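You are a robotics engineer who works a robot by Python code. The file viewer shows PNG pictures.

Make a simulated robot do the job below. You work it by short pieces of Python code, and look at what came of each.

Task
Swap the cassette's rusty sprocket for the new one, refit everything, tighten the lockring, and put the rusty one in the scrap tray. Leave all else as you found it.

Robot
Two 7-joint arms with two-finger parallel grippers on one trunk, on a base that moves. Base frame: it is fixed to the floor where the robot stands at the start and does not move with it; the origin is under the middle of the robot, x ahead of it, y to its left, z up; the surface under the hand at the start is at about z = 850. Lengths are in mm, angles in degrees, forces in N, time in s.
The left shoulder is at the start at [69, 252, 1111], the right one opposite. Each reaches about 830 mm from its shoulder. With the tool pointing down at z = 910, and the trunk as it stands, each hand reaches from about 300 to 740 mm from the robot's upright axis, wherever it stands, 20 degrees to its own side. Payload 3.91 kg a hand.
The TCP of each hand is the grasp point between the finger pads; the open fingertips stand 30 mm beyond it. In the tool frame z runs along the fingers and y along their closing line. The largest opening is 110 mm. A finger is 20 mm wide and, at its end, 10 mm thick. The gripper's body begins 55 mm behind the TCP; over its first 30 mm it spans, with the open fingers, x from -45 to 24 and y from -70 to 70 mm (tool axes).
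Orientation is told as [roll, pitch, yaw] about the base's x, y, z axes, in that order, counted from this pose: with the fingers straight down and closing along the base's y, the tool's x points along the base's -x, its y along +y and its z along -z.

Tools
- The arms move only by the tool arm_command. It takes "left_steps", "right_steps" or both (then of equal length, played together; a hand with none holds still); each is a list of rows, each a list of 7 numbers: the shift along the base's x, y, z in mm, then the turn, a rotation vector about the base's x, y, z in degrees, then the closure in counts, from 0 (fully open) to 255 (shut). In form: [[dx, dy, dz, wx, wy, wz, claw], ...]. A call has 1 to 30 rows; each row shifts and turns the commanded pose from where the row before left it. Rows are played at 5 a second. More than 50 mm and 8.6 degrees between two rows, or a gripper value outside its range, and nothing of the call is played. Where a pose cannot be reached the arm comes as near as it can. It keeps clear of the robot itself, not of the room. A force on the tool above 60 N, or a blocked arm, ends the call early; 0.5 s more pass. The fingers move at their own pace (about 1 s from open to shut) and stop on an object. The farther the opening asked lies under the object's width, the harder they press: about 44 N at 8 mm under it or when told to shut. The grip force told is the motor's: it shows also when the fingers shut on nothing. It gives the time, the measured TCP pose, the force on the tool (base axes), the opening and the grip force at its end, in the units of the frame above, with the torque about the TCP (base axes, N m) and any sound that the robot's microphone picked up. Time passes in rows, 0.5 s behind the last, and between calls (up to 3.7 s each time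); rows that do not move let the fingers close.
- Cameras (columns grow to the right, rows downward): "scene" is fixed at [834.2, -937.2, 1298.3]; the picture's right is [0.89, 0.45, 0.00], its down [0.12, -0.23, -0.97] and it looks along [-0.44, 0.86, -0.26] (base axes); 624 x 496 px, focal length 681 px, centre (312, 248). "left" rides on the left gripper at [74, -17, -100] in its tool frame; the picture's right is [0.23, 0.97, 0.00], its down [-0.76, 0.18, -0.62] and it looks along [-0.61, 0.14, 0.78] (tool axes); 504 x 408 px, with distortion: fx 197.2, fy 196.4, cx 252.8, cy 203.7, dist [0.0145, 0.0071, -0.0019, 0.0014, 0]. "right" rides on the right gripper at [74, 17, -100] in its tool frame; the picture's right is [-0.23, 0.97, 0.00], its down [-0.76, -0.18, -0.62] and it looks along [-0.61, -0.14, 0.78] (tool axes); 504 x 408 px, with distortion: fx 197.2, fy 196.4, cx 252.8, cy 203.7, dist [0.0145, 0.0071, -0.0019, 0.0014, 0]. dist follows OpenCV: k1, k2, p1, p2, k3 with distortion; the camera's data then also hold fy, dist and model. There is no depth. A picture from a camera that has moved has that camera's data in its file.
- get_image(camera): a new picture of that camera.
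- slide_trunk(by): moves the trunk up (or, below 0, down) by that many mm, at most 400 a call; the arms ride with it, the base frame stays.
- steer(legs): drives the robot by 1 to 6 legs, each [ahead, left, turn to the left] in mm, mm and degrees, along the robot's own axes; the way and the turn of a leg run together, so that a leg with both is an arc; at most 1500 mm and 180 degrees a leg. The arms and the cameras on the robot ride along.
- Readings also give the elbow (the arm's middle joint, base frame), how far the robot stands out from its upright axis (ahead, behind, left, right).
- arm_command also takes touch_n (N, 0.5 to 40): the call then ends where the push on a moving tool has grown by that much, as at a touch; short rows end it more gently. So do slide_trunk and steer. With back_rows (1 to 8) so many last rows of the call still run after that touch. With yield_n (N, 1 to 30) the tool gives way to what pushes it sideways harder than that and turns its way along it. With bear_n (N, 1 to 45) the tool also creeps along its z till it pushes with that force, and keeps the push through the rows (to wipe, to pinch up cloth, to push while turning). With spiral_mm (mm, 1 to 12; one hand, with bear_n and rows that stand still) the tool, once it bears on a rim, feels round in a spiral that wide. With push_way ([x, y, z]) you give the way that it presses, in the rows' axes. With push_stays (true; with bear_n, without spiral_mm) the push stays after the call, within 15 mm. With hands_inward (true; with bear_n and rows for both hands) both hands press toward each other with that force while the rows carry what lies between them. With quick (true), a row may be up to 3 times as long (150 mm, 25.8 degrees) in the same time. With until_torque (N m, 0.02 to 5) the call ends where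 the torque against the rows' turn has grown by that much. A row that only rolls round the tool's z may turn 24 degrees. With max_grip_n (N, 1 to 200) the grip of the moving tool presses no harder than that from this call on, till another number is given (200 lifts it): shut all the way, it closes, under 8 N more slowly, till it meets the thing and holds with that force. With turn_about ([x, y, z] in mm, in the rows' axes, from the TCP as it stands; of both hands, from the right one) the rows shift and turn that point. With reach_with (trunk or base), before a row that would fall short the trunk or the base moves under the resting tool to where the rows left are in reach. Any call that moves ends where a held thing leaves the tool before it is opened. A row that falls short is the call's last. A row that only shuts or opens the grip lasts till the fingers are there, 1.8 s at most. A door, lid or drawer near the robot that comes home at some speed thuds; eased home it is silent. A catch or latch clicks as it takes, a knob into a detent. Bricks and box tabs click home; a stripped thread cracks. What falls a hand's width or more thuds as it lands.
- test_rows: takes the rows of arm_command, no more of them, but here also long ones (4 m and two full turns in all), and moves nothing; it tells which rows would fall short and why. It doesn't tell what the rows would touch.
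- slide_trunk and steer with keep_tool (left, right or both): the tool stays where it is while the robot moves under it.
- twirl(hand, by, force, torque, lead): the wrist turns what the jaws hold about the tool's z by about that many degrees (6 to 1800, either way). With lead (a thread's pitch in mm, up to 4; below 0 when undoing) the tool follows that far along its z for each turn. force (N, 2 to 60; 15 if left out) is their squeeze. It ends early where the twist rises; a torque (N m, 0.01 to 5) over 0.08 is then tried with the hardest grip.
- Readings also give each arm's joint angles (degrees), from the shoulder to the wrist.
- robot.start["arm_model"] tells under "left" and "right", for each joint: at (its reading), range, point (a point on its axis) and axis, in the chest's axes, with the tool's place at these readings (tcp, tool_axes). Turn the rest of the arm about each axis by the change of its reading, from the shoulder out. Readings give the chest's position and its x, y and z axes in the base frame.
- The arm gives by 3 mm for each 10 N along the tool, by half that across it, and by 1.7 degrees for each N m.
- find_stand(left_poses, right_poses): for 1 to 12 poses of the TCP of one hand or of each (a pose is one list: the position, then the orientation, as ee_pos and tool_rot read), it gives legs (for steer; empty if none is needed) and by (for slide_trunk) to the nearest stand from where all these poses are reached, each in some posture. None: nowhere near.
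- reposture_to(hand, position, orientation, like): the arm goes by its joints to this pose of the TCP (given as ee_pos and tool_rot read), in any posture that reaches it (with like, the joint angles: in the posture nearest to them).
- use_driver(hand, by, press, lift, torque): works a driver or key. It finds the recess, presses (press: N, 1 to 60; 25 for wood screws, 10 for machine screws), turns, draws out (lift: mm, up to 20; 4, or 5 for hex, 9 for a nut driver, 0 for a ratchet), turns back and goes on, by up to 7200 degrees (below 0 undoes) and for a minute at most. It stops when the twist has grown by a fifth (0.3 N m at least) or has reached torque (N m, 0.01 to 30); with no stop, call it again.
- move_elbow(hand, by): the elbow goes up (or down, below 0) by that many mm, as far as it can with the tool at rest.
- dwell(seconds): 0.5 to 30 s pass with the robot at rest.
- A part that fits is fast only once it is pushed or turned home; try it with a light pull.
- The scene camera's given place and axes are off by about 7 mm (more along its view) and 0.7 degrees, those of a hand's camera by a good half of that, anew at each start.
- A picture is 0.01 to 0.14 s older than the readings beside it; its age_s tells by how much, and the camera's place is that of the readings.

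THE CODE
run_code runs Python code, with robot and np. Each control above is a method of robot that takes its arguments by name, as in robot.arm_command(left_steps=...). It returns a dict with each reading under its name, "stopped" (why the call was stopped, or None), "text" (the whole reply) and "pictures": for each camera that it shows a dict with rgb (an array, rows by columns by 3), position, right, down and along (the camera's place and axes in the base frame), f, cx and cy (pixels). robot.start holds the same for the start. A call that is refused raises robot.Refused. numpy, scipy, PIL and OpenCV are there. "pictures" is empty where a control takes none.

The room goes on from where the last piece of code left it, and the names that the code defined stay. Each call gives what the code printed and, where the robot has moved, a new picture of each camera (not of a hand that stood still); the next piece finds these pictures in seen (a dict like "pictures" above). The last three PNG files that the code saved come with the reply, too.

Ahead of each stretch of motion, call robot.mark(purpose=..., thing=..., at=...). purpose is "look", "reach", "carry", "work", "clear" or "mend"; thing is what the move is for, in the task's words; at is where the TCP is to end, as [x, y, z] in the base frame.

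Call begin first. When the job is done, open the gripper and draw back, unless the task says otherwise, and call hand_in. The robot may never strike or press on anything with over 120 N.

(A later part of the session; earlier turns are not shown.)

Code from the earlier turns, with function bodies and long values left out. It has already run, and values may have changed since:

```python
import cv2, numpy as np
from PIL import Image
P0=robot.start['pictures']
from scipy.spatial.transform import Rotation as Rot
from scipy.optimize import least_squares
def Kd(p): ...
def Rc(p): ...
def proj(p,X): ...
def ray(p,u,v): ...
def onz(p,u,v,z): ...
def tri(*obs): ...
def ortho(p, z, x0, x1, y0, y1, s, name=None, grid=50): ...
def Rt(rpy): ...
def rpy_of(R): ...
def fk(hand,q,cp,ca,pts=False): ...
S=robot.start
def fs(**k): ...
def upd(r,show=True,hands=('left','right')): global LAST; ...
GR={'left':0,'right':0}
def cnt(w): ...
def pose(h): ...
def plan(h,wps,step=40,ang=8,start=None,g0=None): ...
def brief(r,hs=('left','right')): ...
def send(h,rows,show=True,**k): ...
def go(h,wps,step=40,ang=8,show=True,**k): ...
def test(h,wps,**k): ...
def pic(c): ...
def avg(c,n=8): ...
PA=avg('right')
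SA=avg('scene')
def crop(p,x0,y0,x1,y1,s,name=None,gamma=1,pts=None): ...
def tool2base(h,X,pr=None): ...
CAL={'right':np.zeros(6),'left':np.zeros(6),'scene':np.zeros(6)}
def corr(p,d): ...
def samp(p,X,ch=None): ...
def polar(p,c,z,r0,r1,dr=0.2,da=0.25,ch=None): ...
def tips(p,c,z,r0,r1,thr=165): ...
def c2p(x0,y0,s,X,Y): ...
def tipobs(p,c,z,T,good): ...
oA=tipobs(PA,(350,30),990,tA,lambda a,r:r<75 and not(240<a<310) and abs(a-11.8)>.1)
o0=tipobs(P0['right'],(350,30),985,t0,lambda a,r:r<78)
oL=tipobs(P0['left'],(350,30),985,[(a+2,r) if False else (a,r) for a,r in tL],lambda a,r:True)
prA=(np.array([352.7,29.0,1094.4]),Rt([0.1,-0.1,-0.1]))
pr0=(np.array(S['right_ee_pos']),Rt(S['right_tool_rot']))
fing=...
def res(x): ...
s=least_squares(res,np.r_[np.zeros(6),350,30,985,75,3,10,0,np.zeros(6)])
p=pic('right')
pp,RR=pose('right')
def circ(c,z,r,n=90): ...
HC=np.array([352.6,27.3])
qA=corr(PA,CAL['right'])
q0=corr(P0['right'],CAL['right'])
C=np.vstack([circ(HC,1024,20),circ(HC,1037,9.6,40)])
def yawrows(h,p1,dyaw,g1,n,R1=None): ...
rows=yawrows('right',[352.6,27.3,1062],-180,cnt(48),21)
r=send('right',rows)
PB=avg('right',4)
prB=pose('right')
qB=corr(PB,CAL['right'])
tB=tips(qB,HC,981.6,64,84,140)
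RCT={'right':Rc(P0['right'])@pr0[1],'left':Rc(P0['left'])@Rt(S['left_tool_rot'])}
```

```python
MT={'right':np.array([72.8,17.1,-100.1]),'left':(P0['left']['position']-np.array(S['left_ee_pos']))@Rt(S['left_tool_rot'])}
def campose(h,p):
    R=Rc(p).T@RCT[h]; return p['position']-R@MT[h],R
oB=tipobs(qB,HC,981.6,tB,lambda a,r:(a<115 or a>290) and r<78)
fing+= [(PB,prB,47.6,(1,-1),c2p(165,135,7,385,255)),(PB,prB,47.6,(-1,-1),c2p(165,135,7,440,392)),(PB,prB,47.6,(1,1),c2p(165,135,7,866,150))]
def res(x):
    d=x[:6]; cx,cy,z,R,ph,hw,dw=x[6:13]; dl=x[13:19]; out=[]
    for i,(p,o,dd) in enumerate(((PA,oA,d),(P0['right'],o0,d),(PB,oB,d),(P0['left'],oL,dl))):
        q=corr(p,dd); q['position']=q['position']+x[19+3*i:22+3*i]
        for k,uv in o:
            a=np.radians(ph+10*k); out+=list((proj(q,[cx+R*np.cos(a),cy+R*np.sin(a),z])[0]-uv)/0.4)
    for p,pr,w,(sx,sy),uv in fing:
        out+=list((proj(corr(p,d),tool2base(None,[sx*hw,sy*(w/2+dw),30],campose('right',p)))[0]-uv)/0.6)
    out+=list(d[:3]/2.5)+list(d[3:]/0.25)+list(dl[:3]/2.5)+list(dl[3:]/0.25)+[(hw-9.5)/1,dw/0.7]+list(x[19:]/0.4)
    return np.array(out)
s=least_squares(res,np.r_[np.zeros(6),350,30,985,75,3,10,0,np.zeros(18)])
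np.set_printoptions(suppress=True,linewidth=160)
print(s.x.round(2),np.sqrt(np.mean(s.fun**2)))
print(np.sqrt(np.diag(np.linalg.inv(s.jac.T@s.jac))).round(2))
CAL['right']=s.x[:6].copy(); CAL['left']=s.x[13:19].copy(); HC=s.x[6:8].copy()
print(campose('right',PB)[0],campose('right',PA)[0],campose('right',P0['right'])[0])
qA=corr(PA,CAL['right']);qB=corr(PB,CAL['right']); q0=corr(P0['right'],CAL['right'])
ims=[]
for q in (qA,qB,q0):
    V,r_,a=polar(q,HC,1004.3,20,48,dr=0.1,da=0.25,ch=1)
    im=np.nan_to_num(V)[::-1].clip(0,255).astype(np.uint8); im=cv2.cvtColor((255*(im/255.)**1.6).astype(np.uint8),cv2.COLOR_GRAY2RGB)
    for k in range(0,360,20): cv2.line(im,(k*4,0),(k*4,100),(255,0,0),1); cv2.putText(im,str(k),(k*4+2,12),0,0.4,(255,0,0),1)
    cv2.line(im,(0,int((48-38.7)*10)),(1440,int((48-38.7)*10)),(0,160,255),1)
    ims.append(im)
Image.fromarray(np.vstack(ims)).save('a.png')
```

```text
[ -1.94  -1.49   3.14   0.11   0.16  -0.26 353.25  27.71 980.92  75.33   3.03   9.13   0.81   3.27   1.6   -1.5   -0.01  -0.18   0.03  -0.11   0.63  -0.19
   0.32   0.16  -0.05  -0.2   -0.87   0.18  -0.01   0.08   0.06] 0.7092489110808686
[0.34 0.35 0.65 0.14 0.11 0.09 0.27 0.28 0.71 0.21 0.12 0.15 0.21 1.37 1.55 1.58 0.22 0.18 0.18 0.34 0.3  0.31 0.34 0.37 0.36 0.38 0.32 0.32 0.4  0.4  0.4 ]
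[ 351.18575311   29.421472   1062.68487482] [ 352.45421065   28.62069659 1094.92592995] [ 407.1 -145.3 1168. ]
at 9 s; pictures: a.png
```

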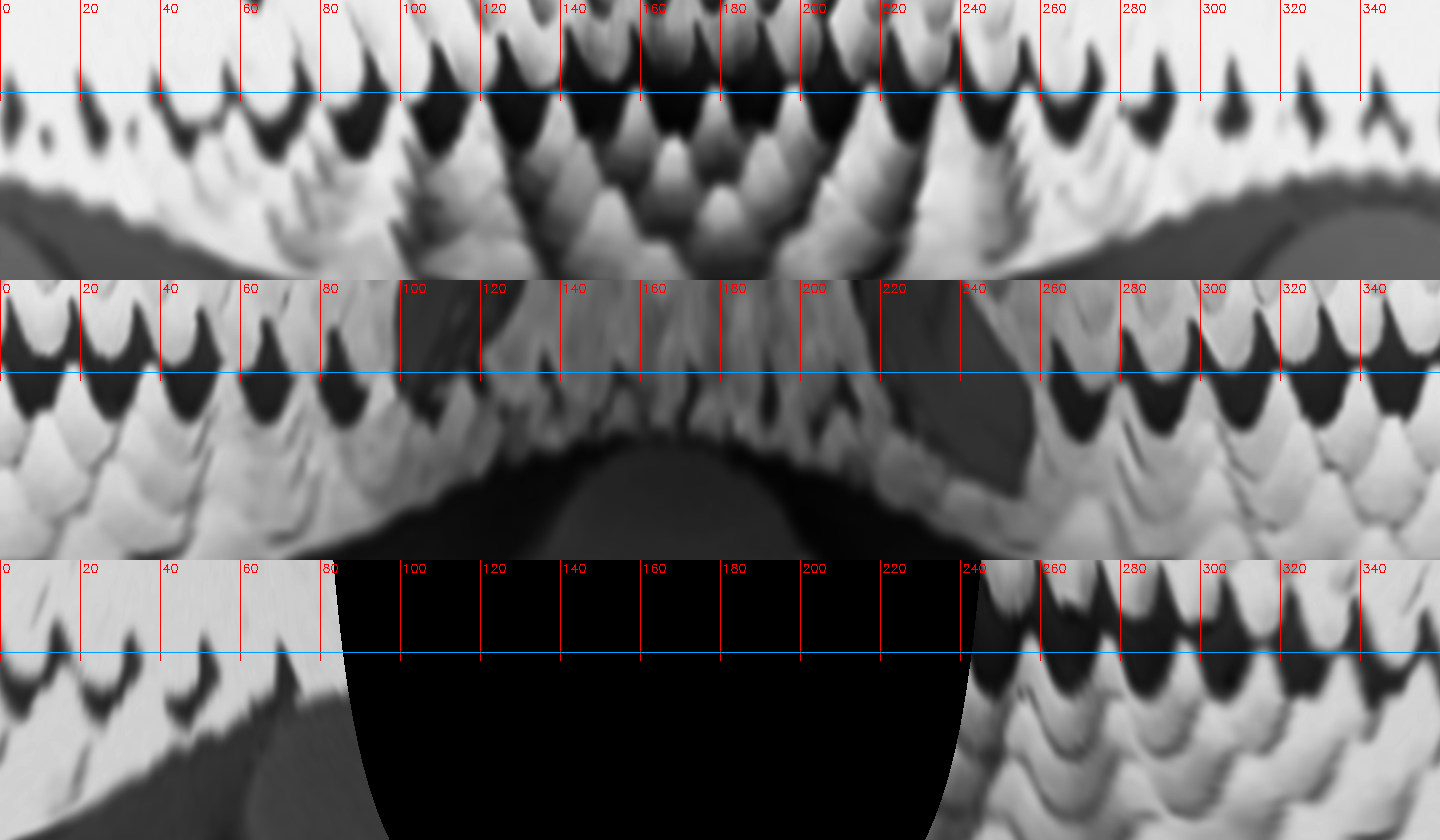

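```python
g=cnt(43)
rows=[[1.1,-1.0,-3,0,0.2,0,g],[1.1,-1.0,-3,0,0.1,0,g],[0,0,-3,0,0,0,g],[0,0,-3,0,0,0,g]]+[[0,0,-1,0,0,0,g]]*7
r=send('right',rows,touch_n=3)
p=pic('right'); print(campose('right',p)[0])
crop(p,195,110,315,210,9,'a.png',0.8)
crop(pic('scene'),280,205,355,275,14,'b.png',0.7)
```

```text
t 12.3 stopped: stopped in row 11 (right hand): the force on the tool changed by as much as was asked; the commanded pose now lies on the row's line, as far along as the tool got
right [351.8, 27.2, 1046.1] [-0.1, -0.3, -180.0] F [-0.9, -0.5, 0.3] M [-0.03, 0.0, 0.01] w 42.3 gf 0.0 q [112.3, 9.7, -97.3, 107.1, -83.7, 81.9, 96.4]
  > right joints allow a turn about the tool's z of: [90.0, -260.0]
  > stopped in row 11 (right hand): the force on the tool changed by as much as was asked; the commanded pose now lies on the row's line, as far along as the tool got
[ 353.65498134   27.60517015 1046.19545517]
at 12 s; pictures: scene, right, a.png, b.png
```

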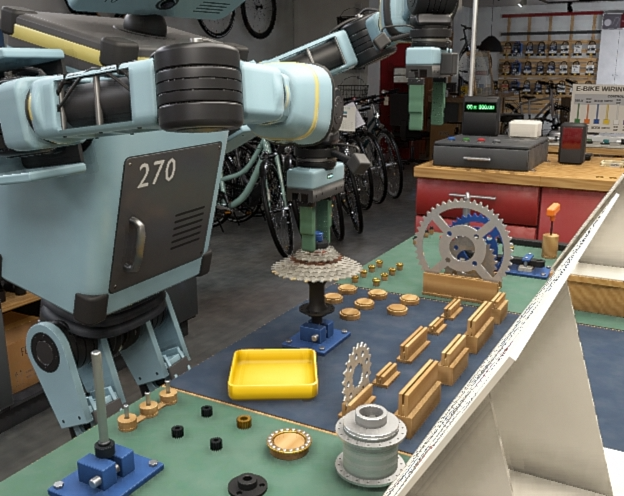

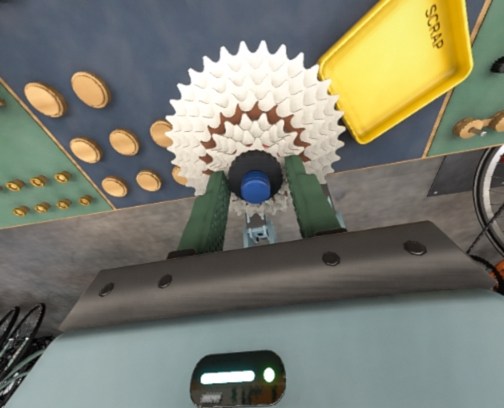

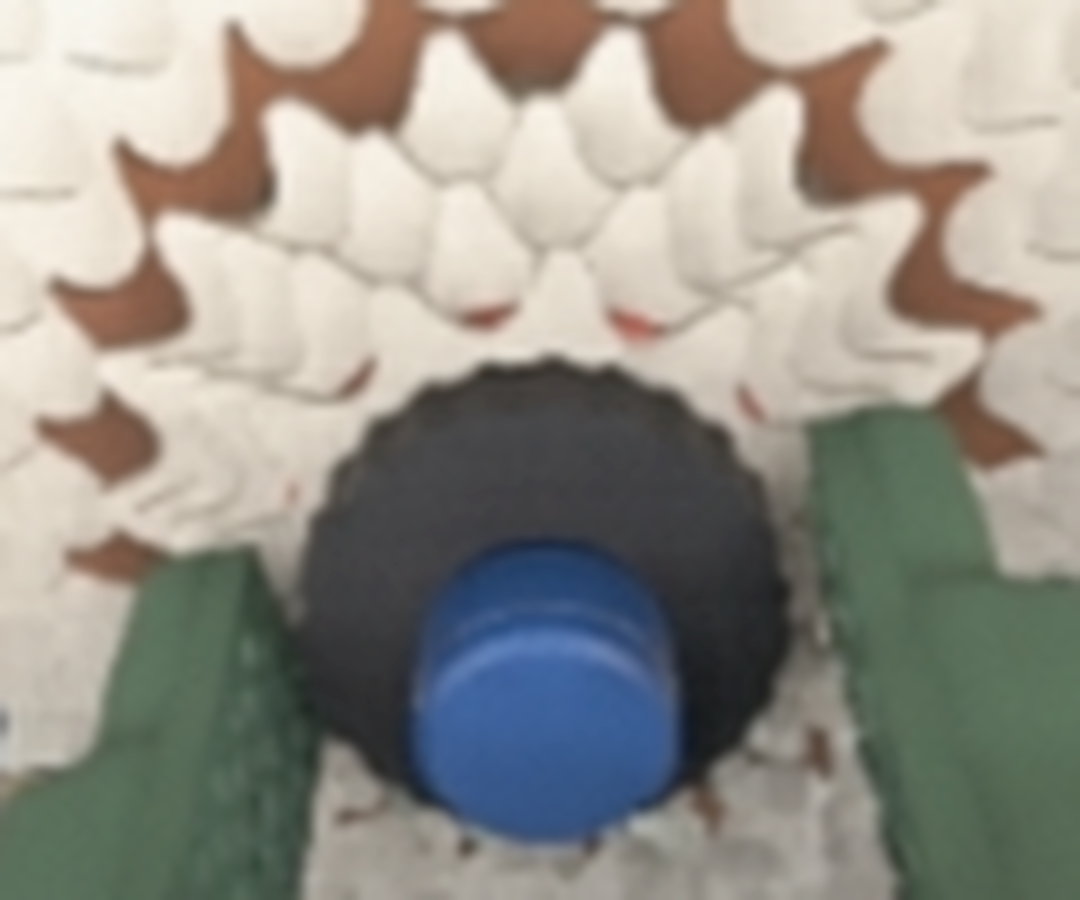

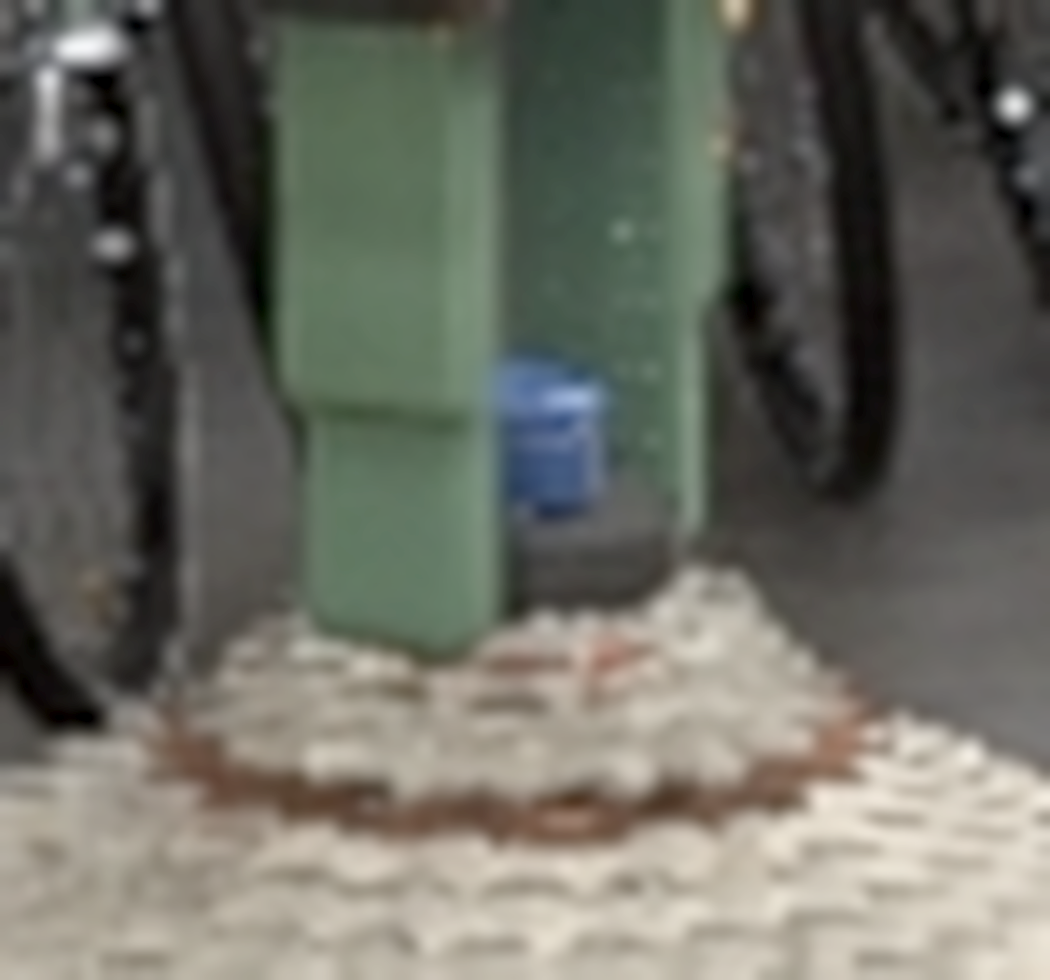

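```python
PC=p
robot.mark(purpose='work',thing='lockring',at=[353.3,27.7,1047])
r=send('right',[[-0.2,0,0.8,0,0,0,255],[0,0,0,0,0,0,255]])
print(campose('right',pic('right'))[0])
r=send('right',[[0,0,0,0,0,4,255]]*3+[[0,0,0.02,0,0,8,255]]*4,until_torque=1.2)
p=pic('right'); print(campose('right',p)[0])
ortho(corr(PC,CAL['right']),1004,290,415,-35,90,6,'a.png',grid=20);ortho(corr(p,CAL['right']),1004,290,415,-35,90,6,'b.png',grid=20);
```

```text
t 13.4 stopped: None
right [351.9, 27.6, 1046.1] [-0.1, -0.3, -180.0] F [1.0, 0.2, -0.7] M [0.0, 0.03, 0.0] w 37.3 gf 44.2 q [112.3, 9.7, -97.3, 107.1, -83.7, 81.9, 96.4]
  > right joints allow a turn about the tool's z of: [90.0, -260.0]
[ 353.72172281   28.01543138 1046.22169867]
t 15.2 stopped: None
right [352.1, 26.9, 1046.2] [0.0, -0.3, -135.9] F [0.2, 3.5, -0.4] M [0.01, -0.02, -0.05] w 37.3 gf 43.9 q [110.6, 10.0, -95.6, 107.2, -85.0, 83.9, 52.6]
  > right joints allow a turn about the tool's z of: [120.0, -220.0]
[ 353.50500569   27.41260287 1045.26937118]
at 15 s; pictures: scene, right, a.png, b.png
```

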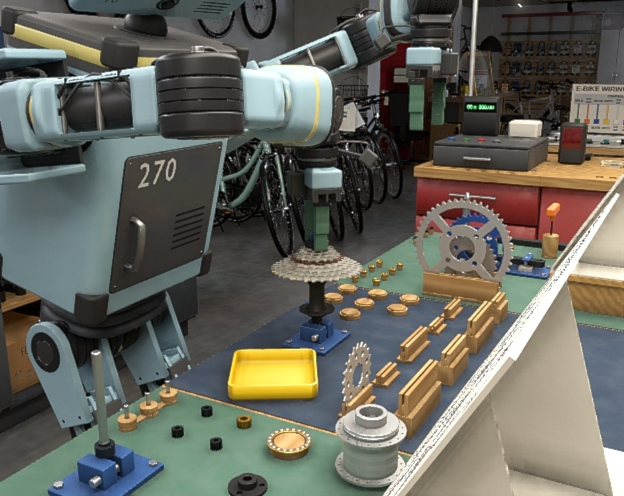

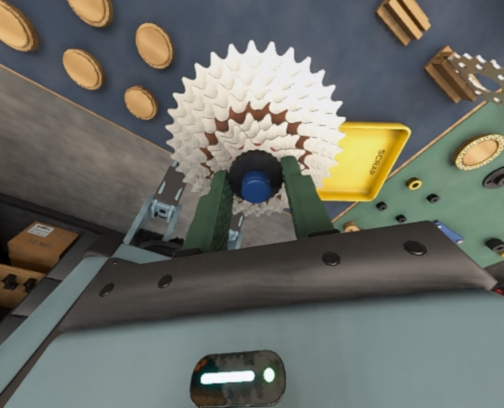

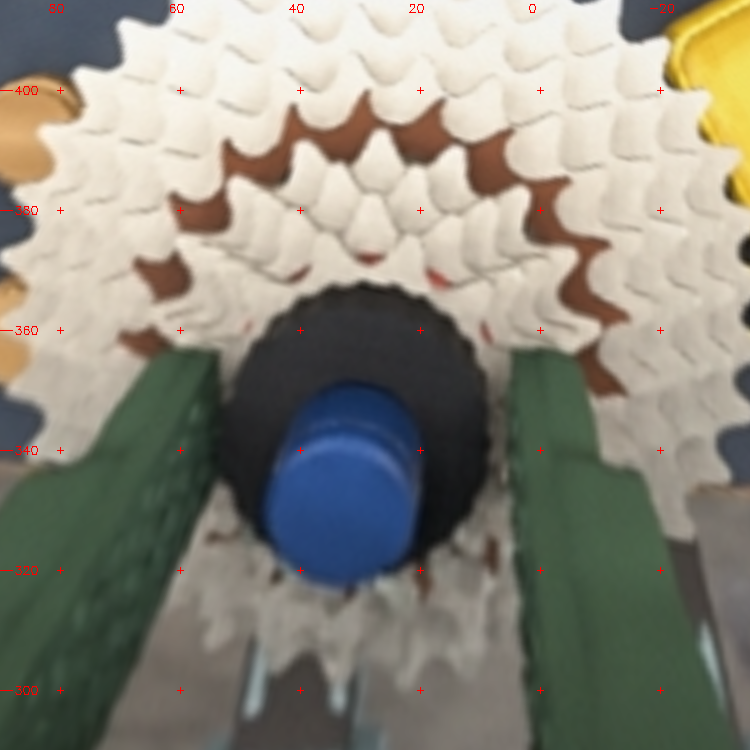

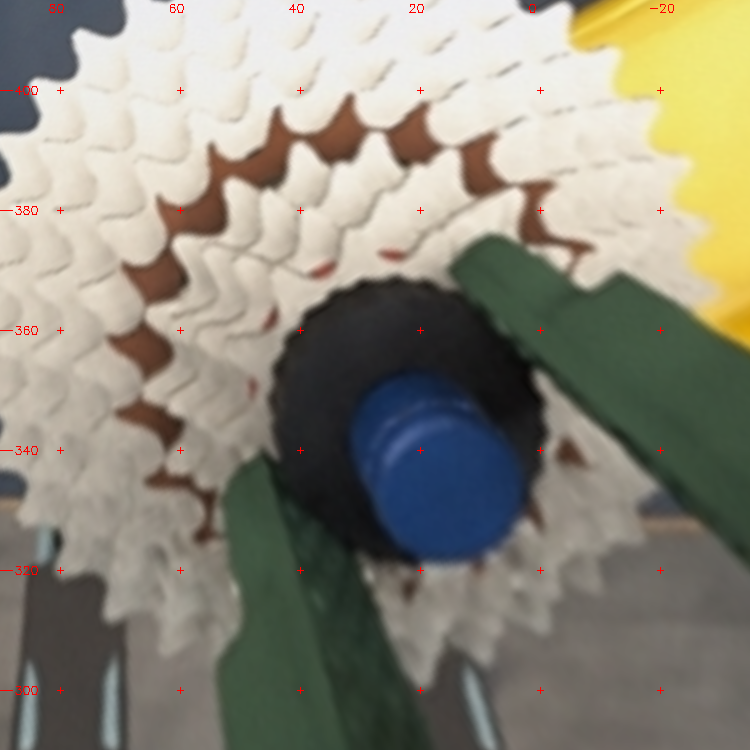

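```python
PD=p
r=send('right',[[0,0,1.06*23/360,0,0,23,255]]*9,until_torque=0.8)
p=pic('right'); print(campose('right',p)[0]); PE=p
a=crop(PD,215,135,300,220,9,None,0.6); b=crop(PE,215,135,300,220,9,None,0.6)
Image.fromarray(np.hstack([a,b])).save('a.png')
SB=avg('scene',4)
Image.fromarray(np.hstack([crop(SA,290,222,345,270,13,None,0.7),crop(SB,290,222,345,270,13,None,0.7)])).save('b.png')
```

```text
t 17.3 stopped: None
right [352.7, 28.7, 1045.6] [-0.1, -0.4, 71.1] F [0.9, 3.5, -0.9] M [-0.04, -0.01, -0.07] w 37.3 gf 43.6 q [106.5, 10.2, -91.6, 107.3, -88.4, 87.8, -154.1]
  > right joints allow a turn about the tool's z of: [340.0, -10.0]
[ 353.84759187   27.87089048 1045.70067076]
at 17 s; pictures: scene, right, a.png, b.png
```

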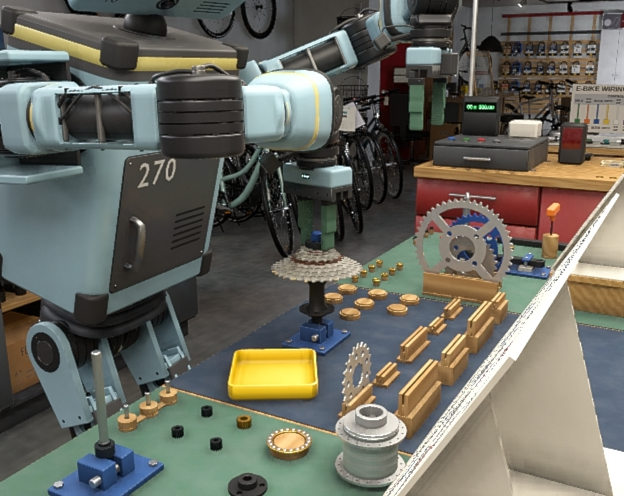

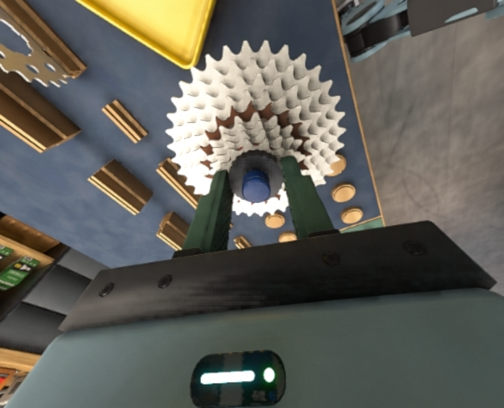

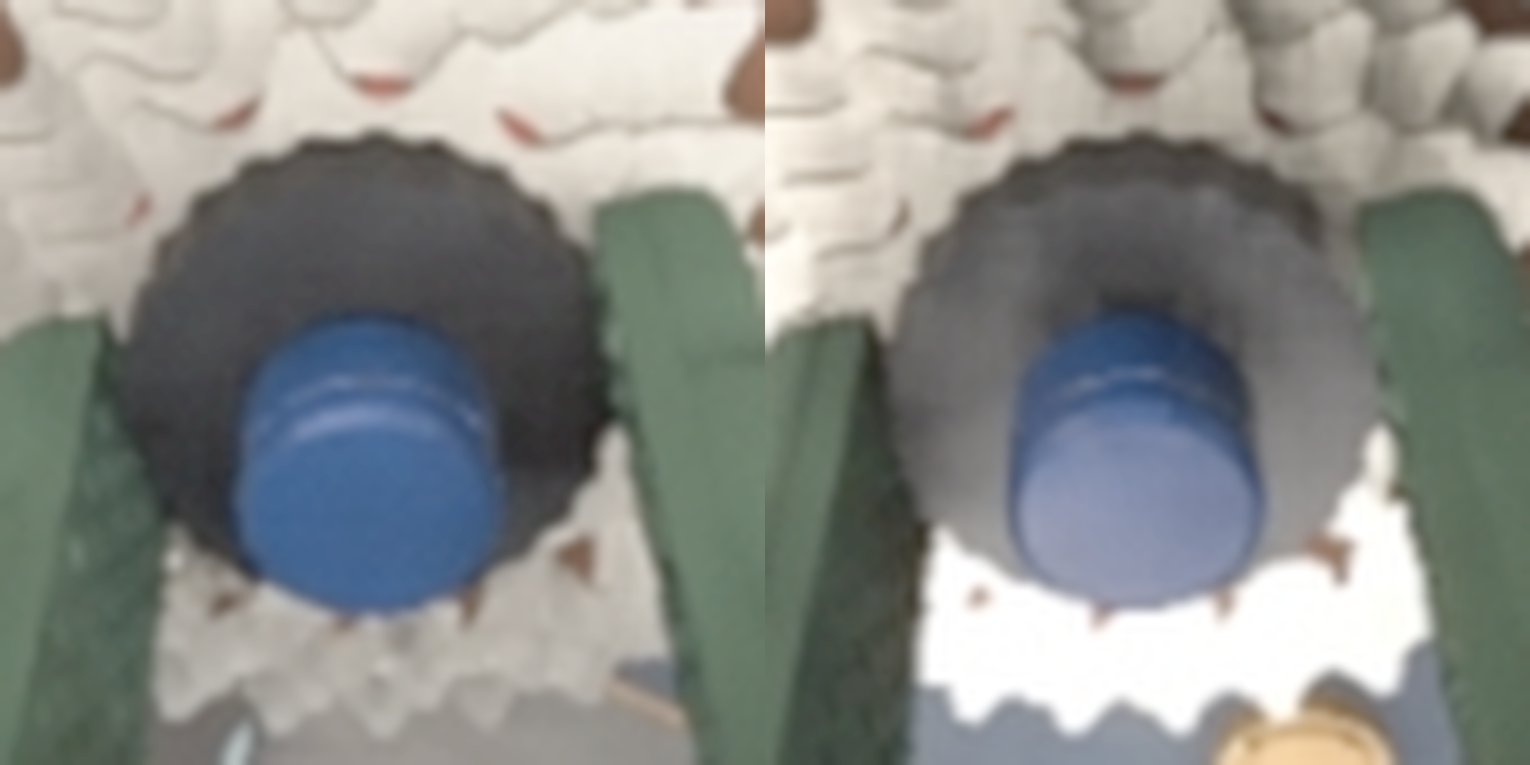

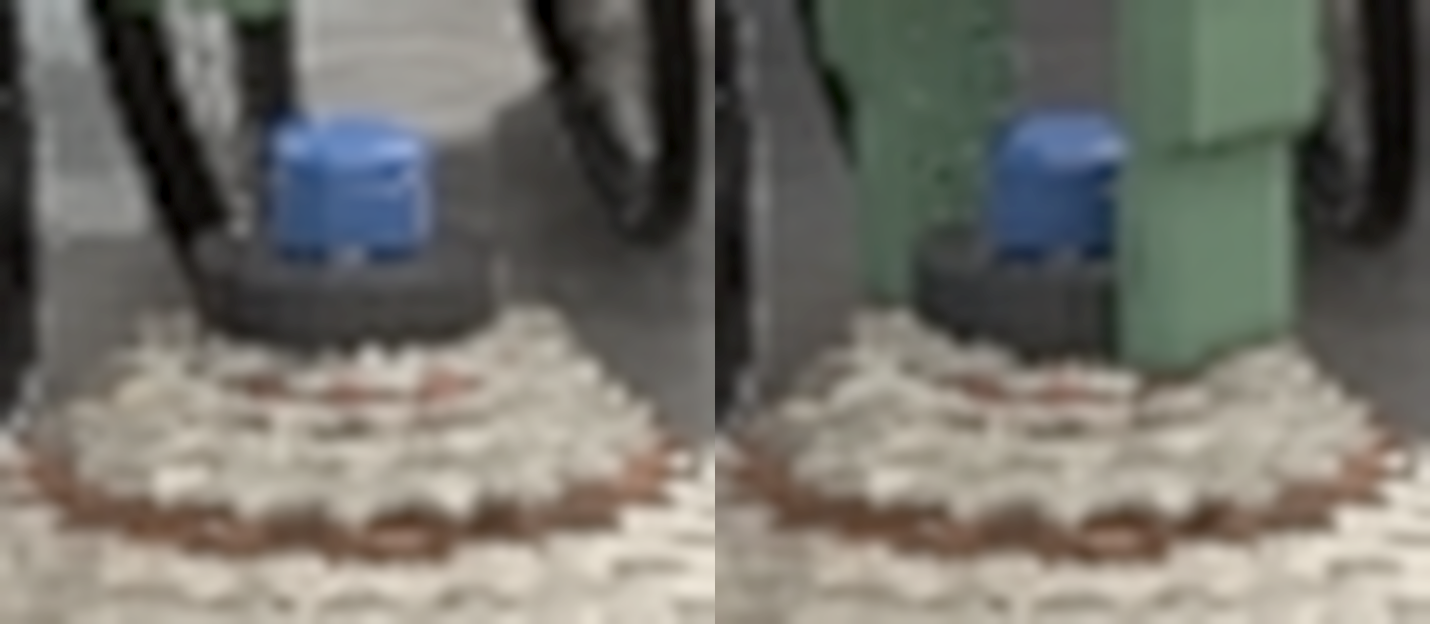

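```python
r=upd(robot.twirl(hand='right',by=-1080,force=20,lead=-1.0),False); brief(r,('right',))
p=pic('right'); print(campose('right',p)[0]); PF=p
a=crop(PE,215,135,300,220,9,None,0.6); b=crop(PF,215,135,300,220,9,None,0.6)
Image.fromarray(np.hstack([a,b])).save('a.png')
SB=avg('scene',4)
Image.fromarray(np.hstack([crop(SA,290,215,345,270,13,None,0.7),crop(SB,290,215,345,270,13,None,0.7)])).save('b.png')
```

```text
t 57.9 stopped: it has come off its thread and is still held
right [352.9, 27.7, 1047.5] [0.8, 0.0, -39.4] F [-0.5, -0.2, 0.7] M [0.0, 0.01, 0.0] w 37.8 gf 17.3 q [101.3, 10.3, -86.2, 107.7, -92.3, 93.5, -43.3]
  > heard: pop
  > fingers rolled: -429.0
  > strokes: 4
  > stopped: it has come off its thread and is still held
[ 352.05960143   27.40293907 1048.70440734]
at 58 s; pictures: scene, right, a.png, b.png
```

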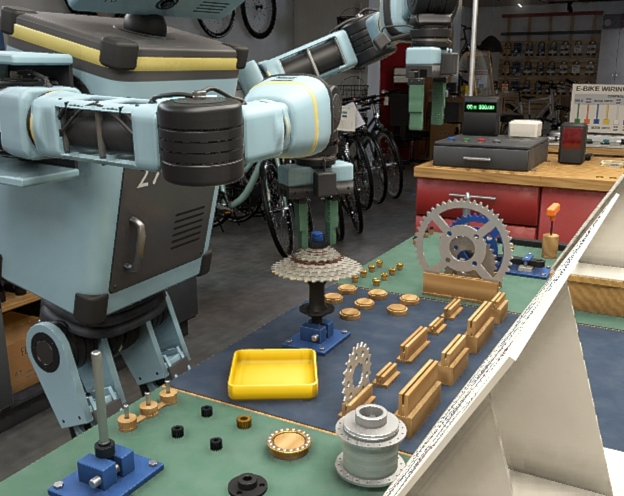

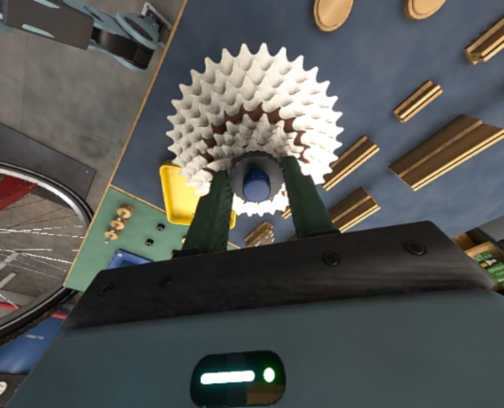

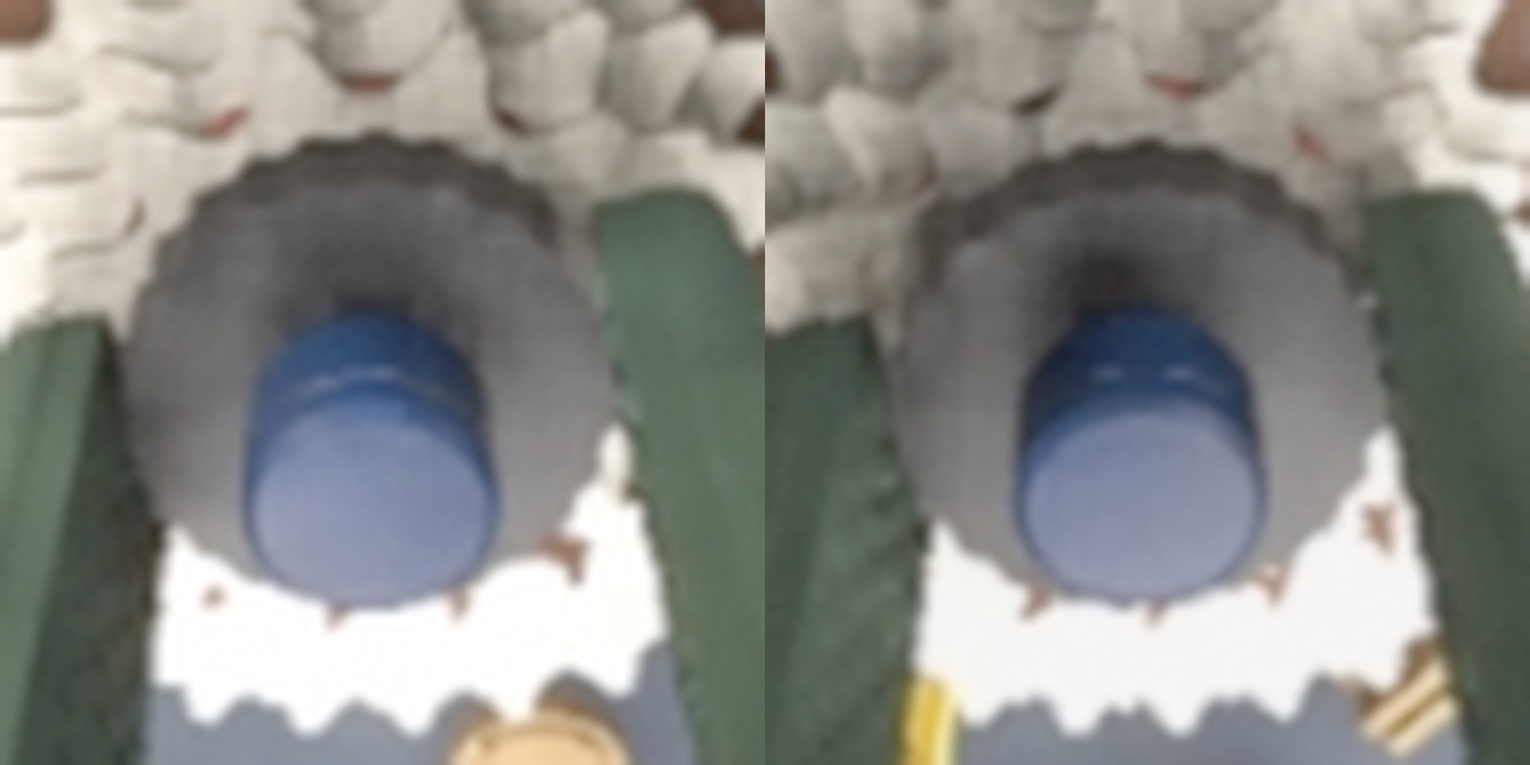

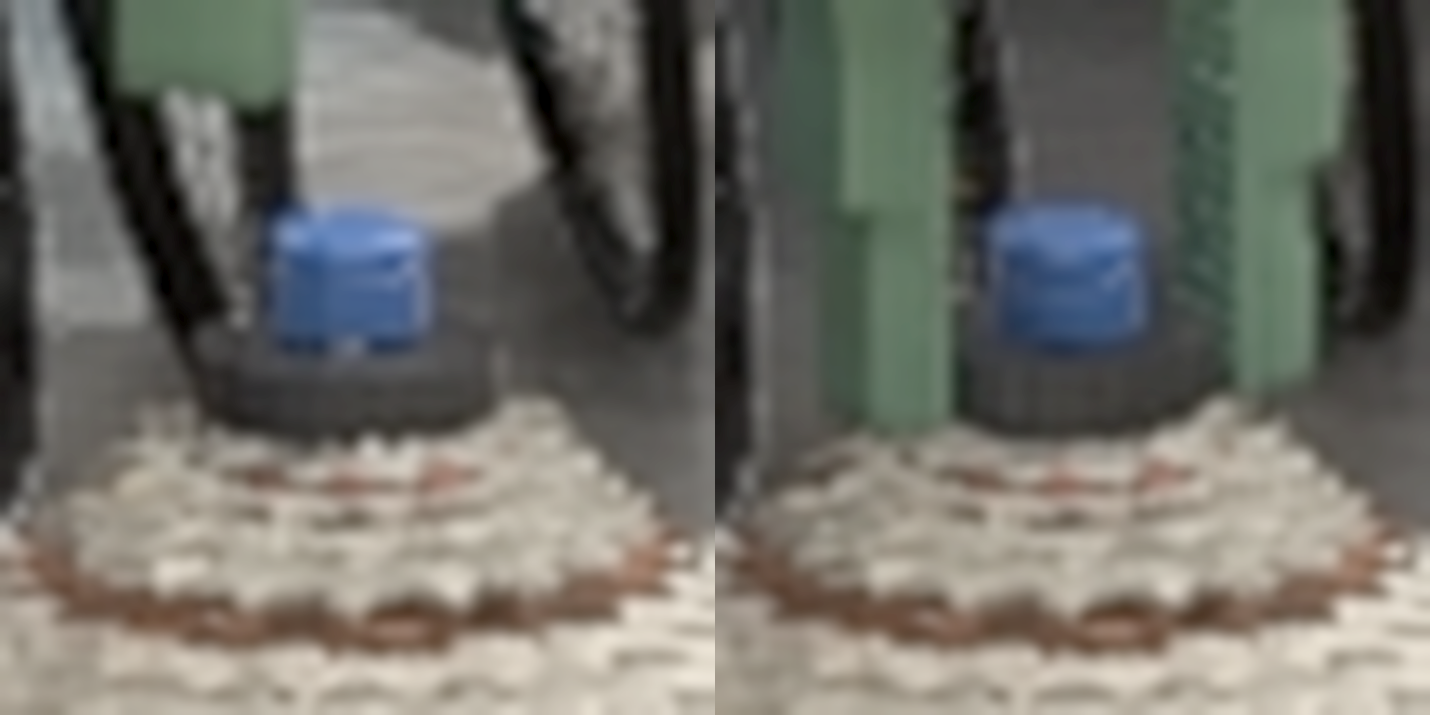

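```python
robot.mark(purpose='carry',thing='lockring',at=[353,27.5,1085])
POP=campose('right',PF)
r=send('right',[[0.3,0,2,0,0,0,255]]*2+[[0,0,4,0,0,0,255]]*8,touch_n=6)
p=avg('right',4); print(campose('right',p)[0]); PG=p
crop(PG,195,100,315,220,9,'a.png',0.7)
SB=avg('scene',4)
crop(SB,280,190,355,275,13,'b.png',0.7)
```

```text
t 58.9 stopped: stopped in row 3 (right hand): the force on the tool changed by as much as was asked; the commanded pose now lies on the row's line, as far along as the tool got
right [352.9, 27.7, 1047.6] [0.7, -0.1, -39.4] F [-0.8, -0.4, -0.4] M [-0.02, 0.01, 0.01] w 37.2 gf 42.4 q [101.3, 10.3, -86.2, 107.7, -92.2, 93.5, -43.3]
  > right joints allow a turn about the tool's z of: [220.0, -120.0]
  > stopped in row 3 (right hand): the force on the tool changed by as much as was asked; the commanded pose now lies on the row's line, as far along as the tool got
[ 352.09308069   27.37129257 1048.79203846]
at 59 s; pictures: scene, a.png, b.png
```

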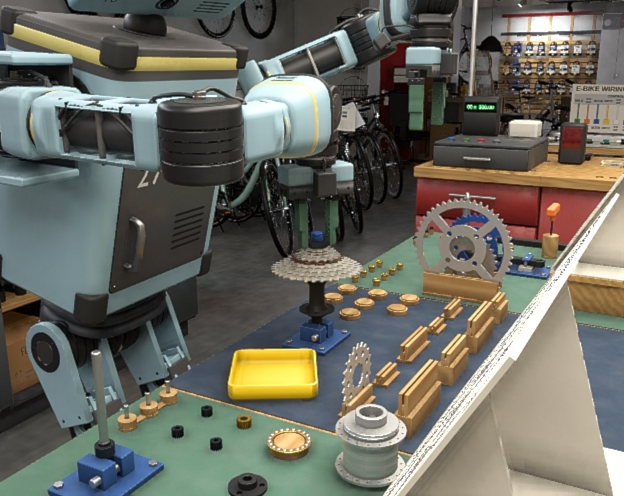

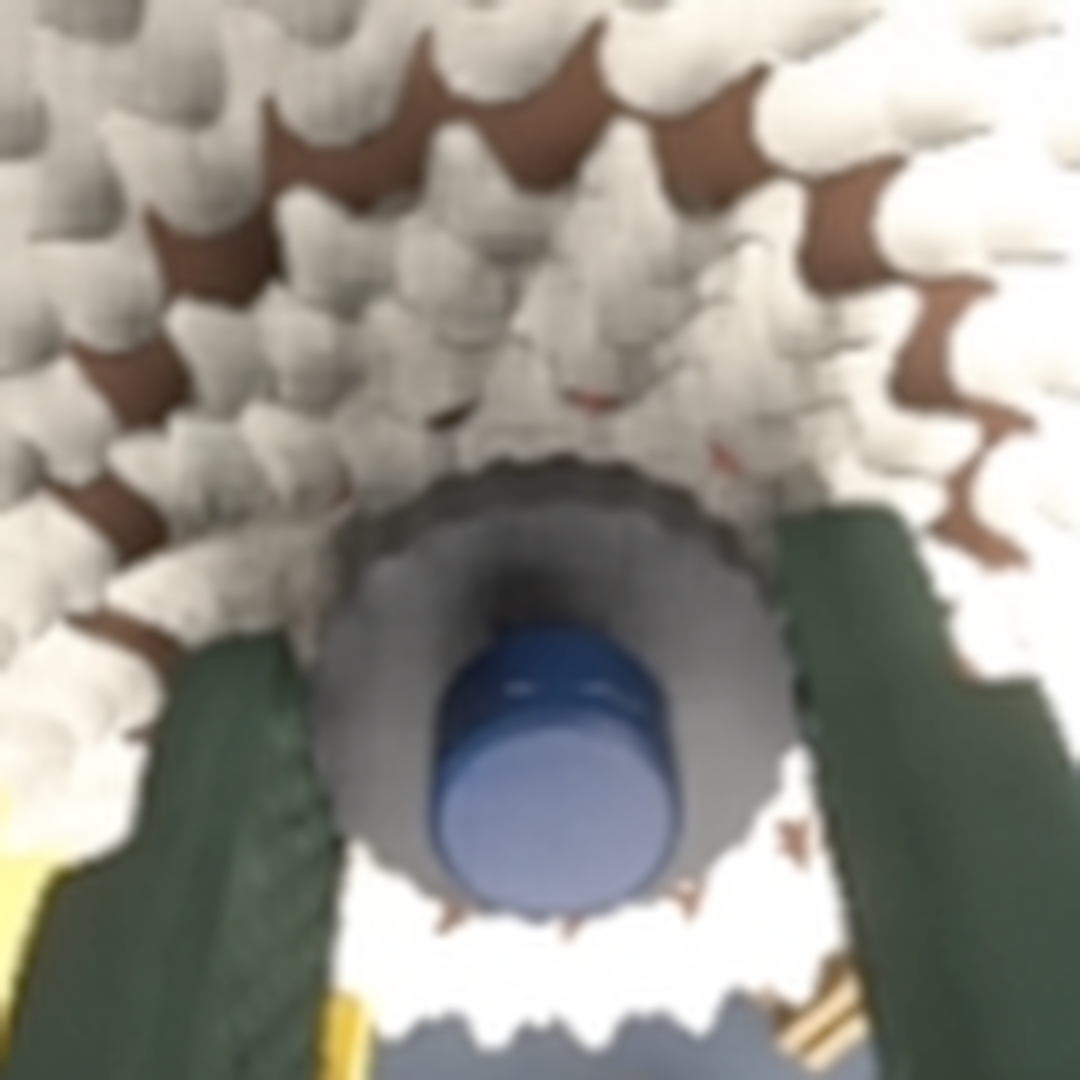

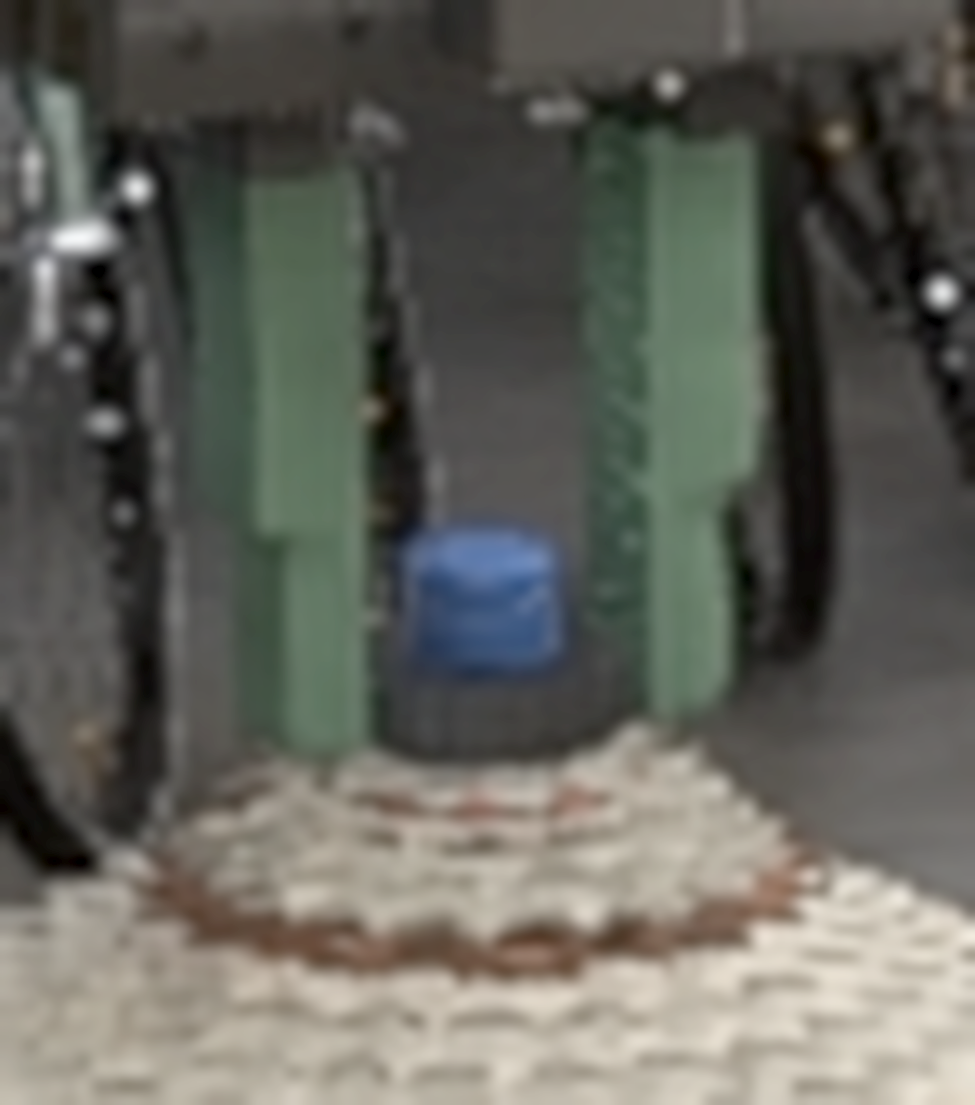

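```python
robot.mark(purpose='reach',thing='blue axle nut above the lockring',at=[353.3,27.7,1058])
pc,Rcur=campose('right',PG)
fix=Rot.from_matrix(Rt([0,0,rpy_of(Rcur)[2]])@Rcur.T).as_rotvec(degrees=True); print(fix)
g=cnt(46)
rows=[[0.3,0,-0.5,0,0,0,255],[0,0,0,0,0,0,g],[0,0,0,0,0,0,g],[0.9,0.3,5,fix[0],fix[1],0,g],[0,0,4.5,0,0,0,g]]
n=7
rows+=[[0,0,0,0,0,-23,g+(cnt(28)-g)*(i+1)/n] for i in range(n)]
r=send('right',rows)
p=avg('right',3); print(campose('right',p)[0],rpy_of(campose('right',p)[1])); PH=p
crop(PH,195,110,315,220,9,'a.png',0.7)
SB=avg('scene',4)
crop(SB,280,190,355,275,13,'b.png',0.7)
```

```text
[-0.44077278  0.68261149 -0.00166482]
t 62.2 stopped: None
right [353.5, 29.3, 1058.3] [0.2, 0.0, 159.5] F [-1.1, -0.6, 0.5] M [-0.02, -0.02, 0.02] w 28.6 gf 0.1 q [100.7, 9.7, -84.0, 106.6, -91.7, 96.2, 117.3]
  > right joints allow a turn about the tool's z of: [50.0, -280.0]
  > heard: snap
[ 354.77729148   27.44656751 1055.9487472 ] [  0.05448371  -0.05109624 159.23084982]
at 62 s; pictures: scene, right, a.png, b.png
```

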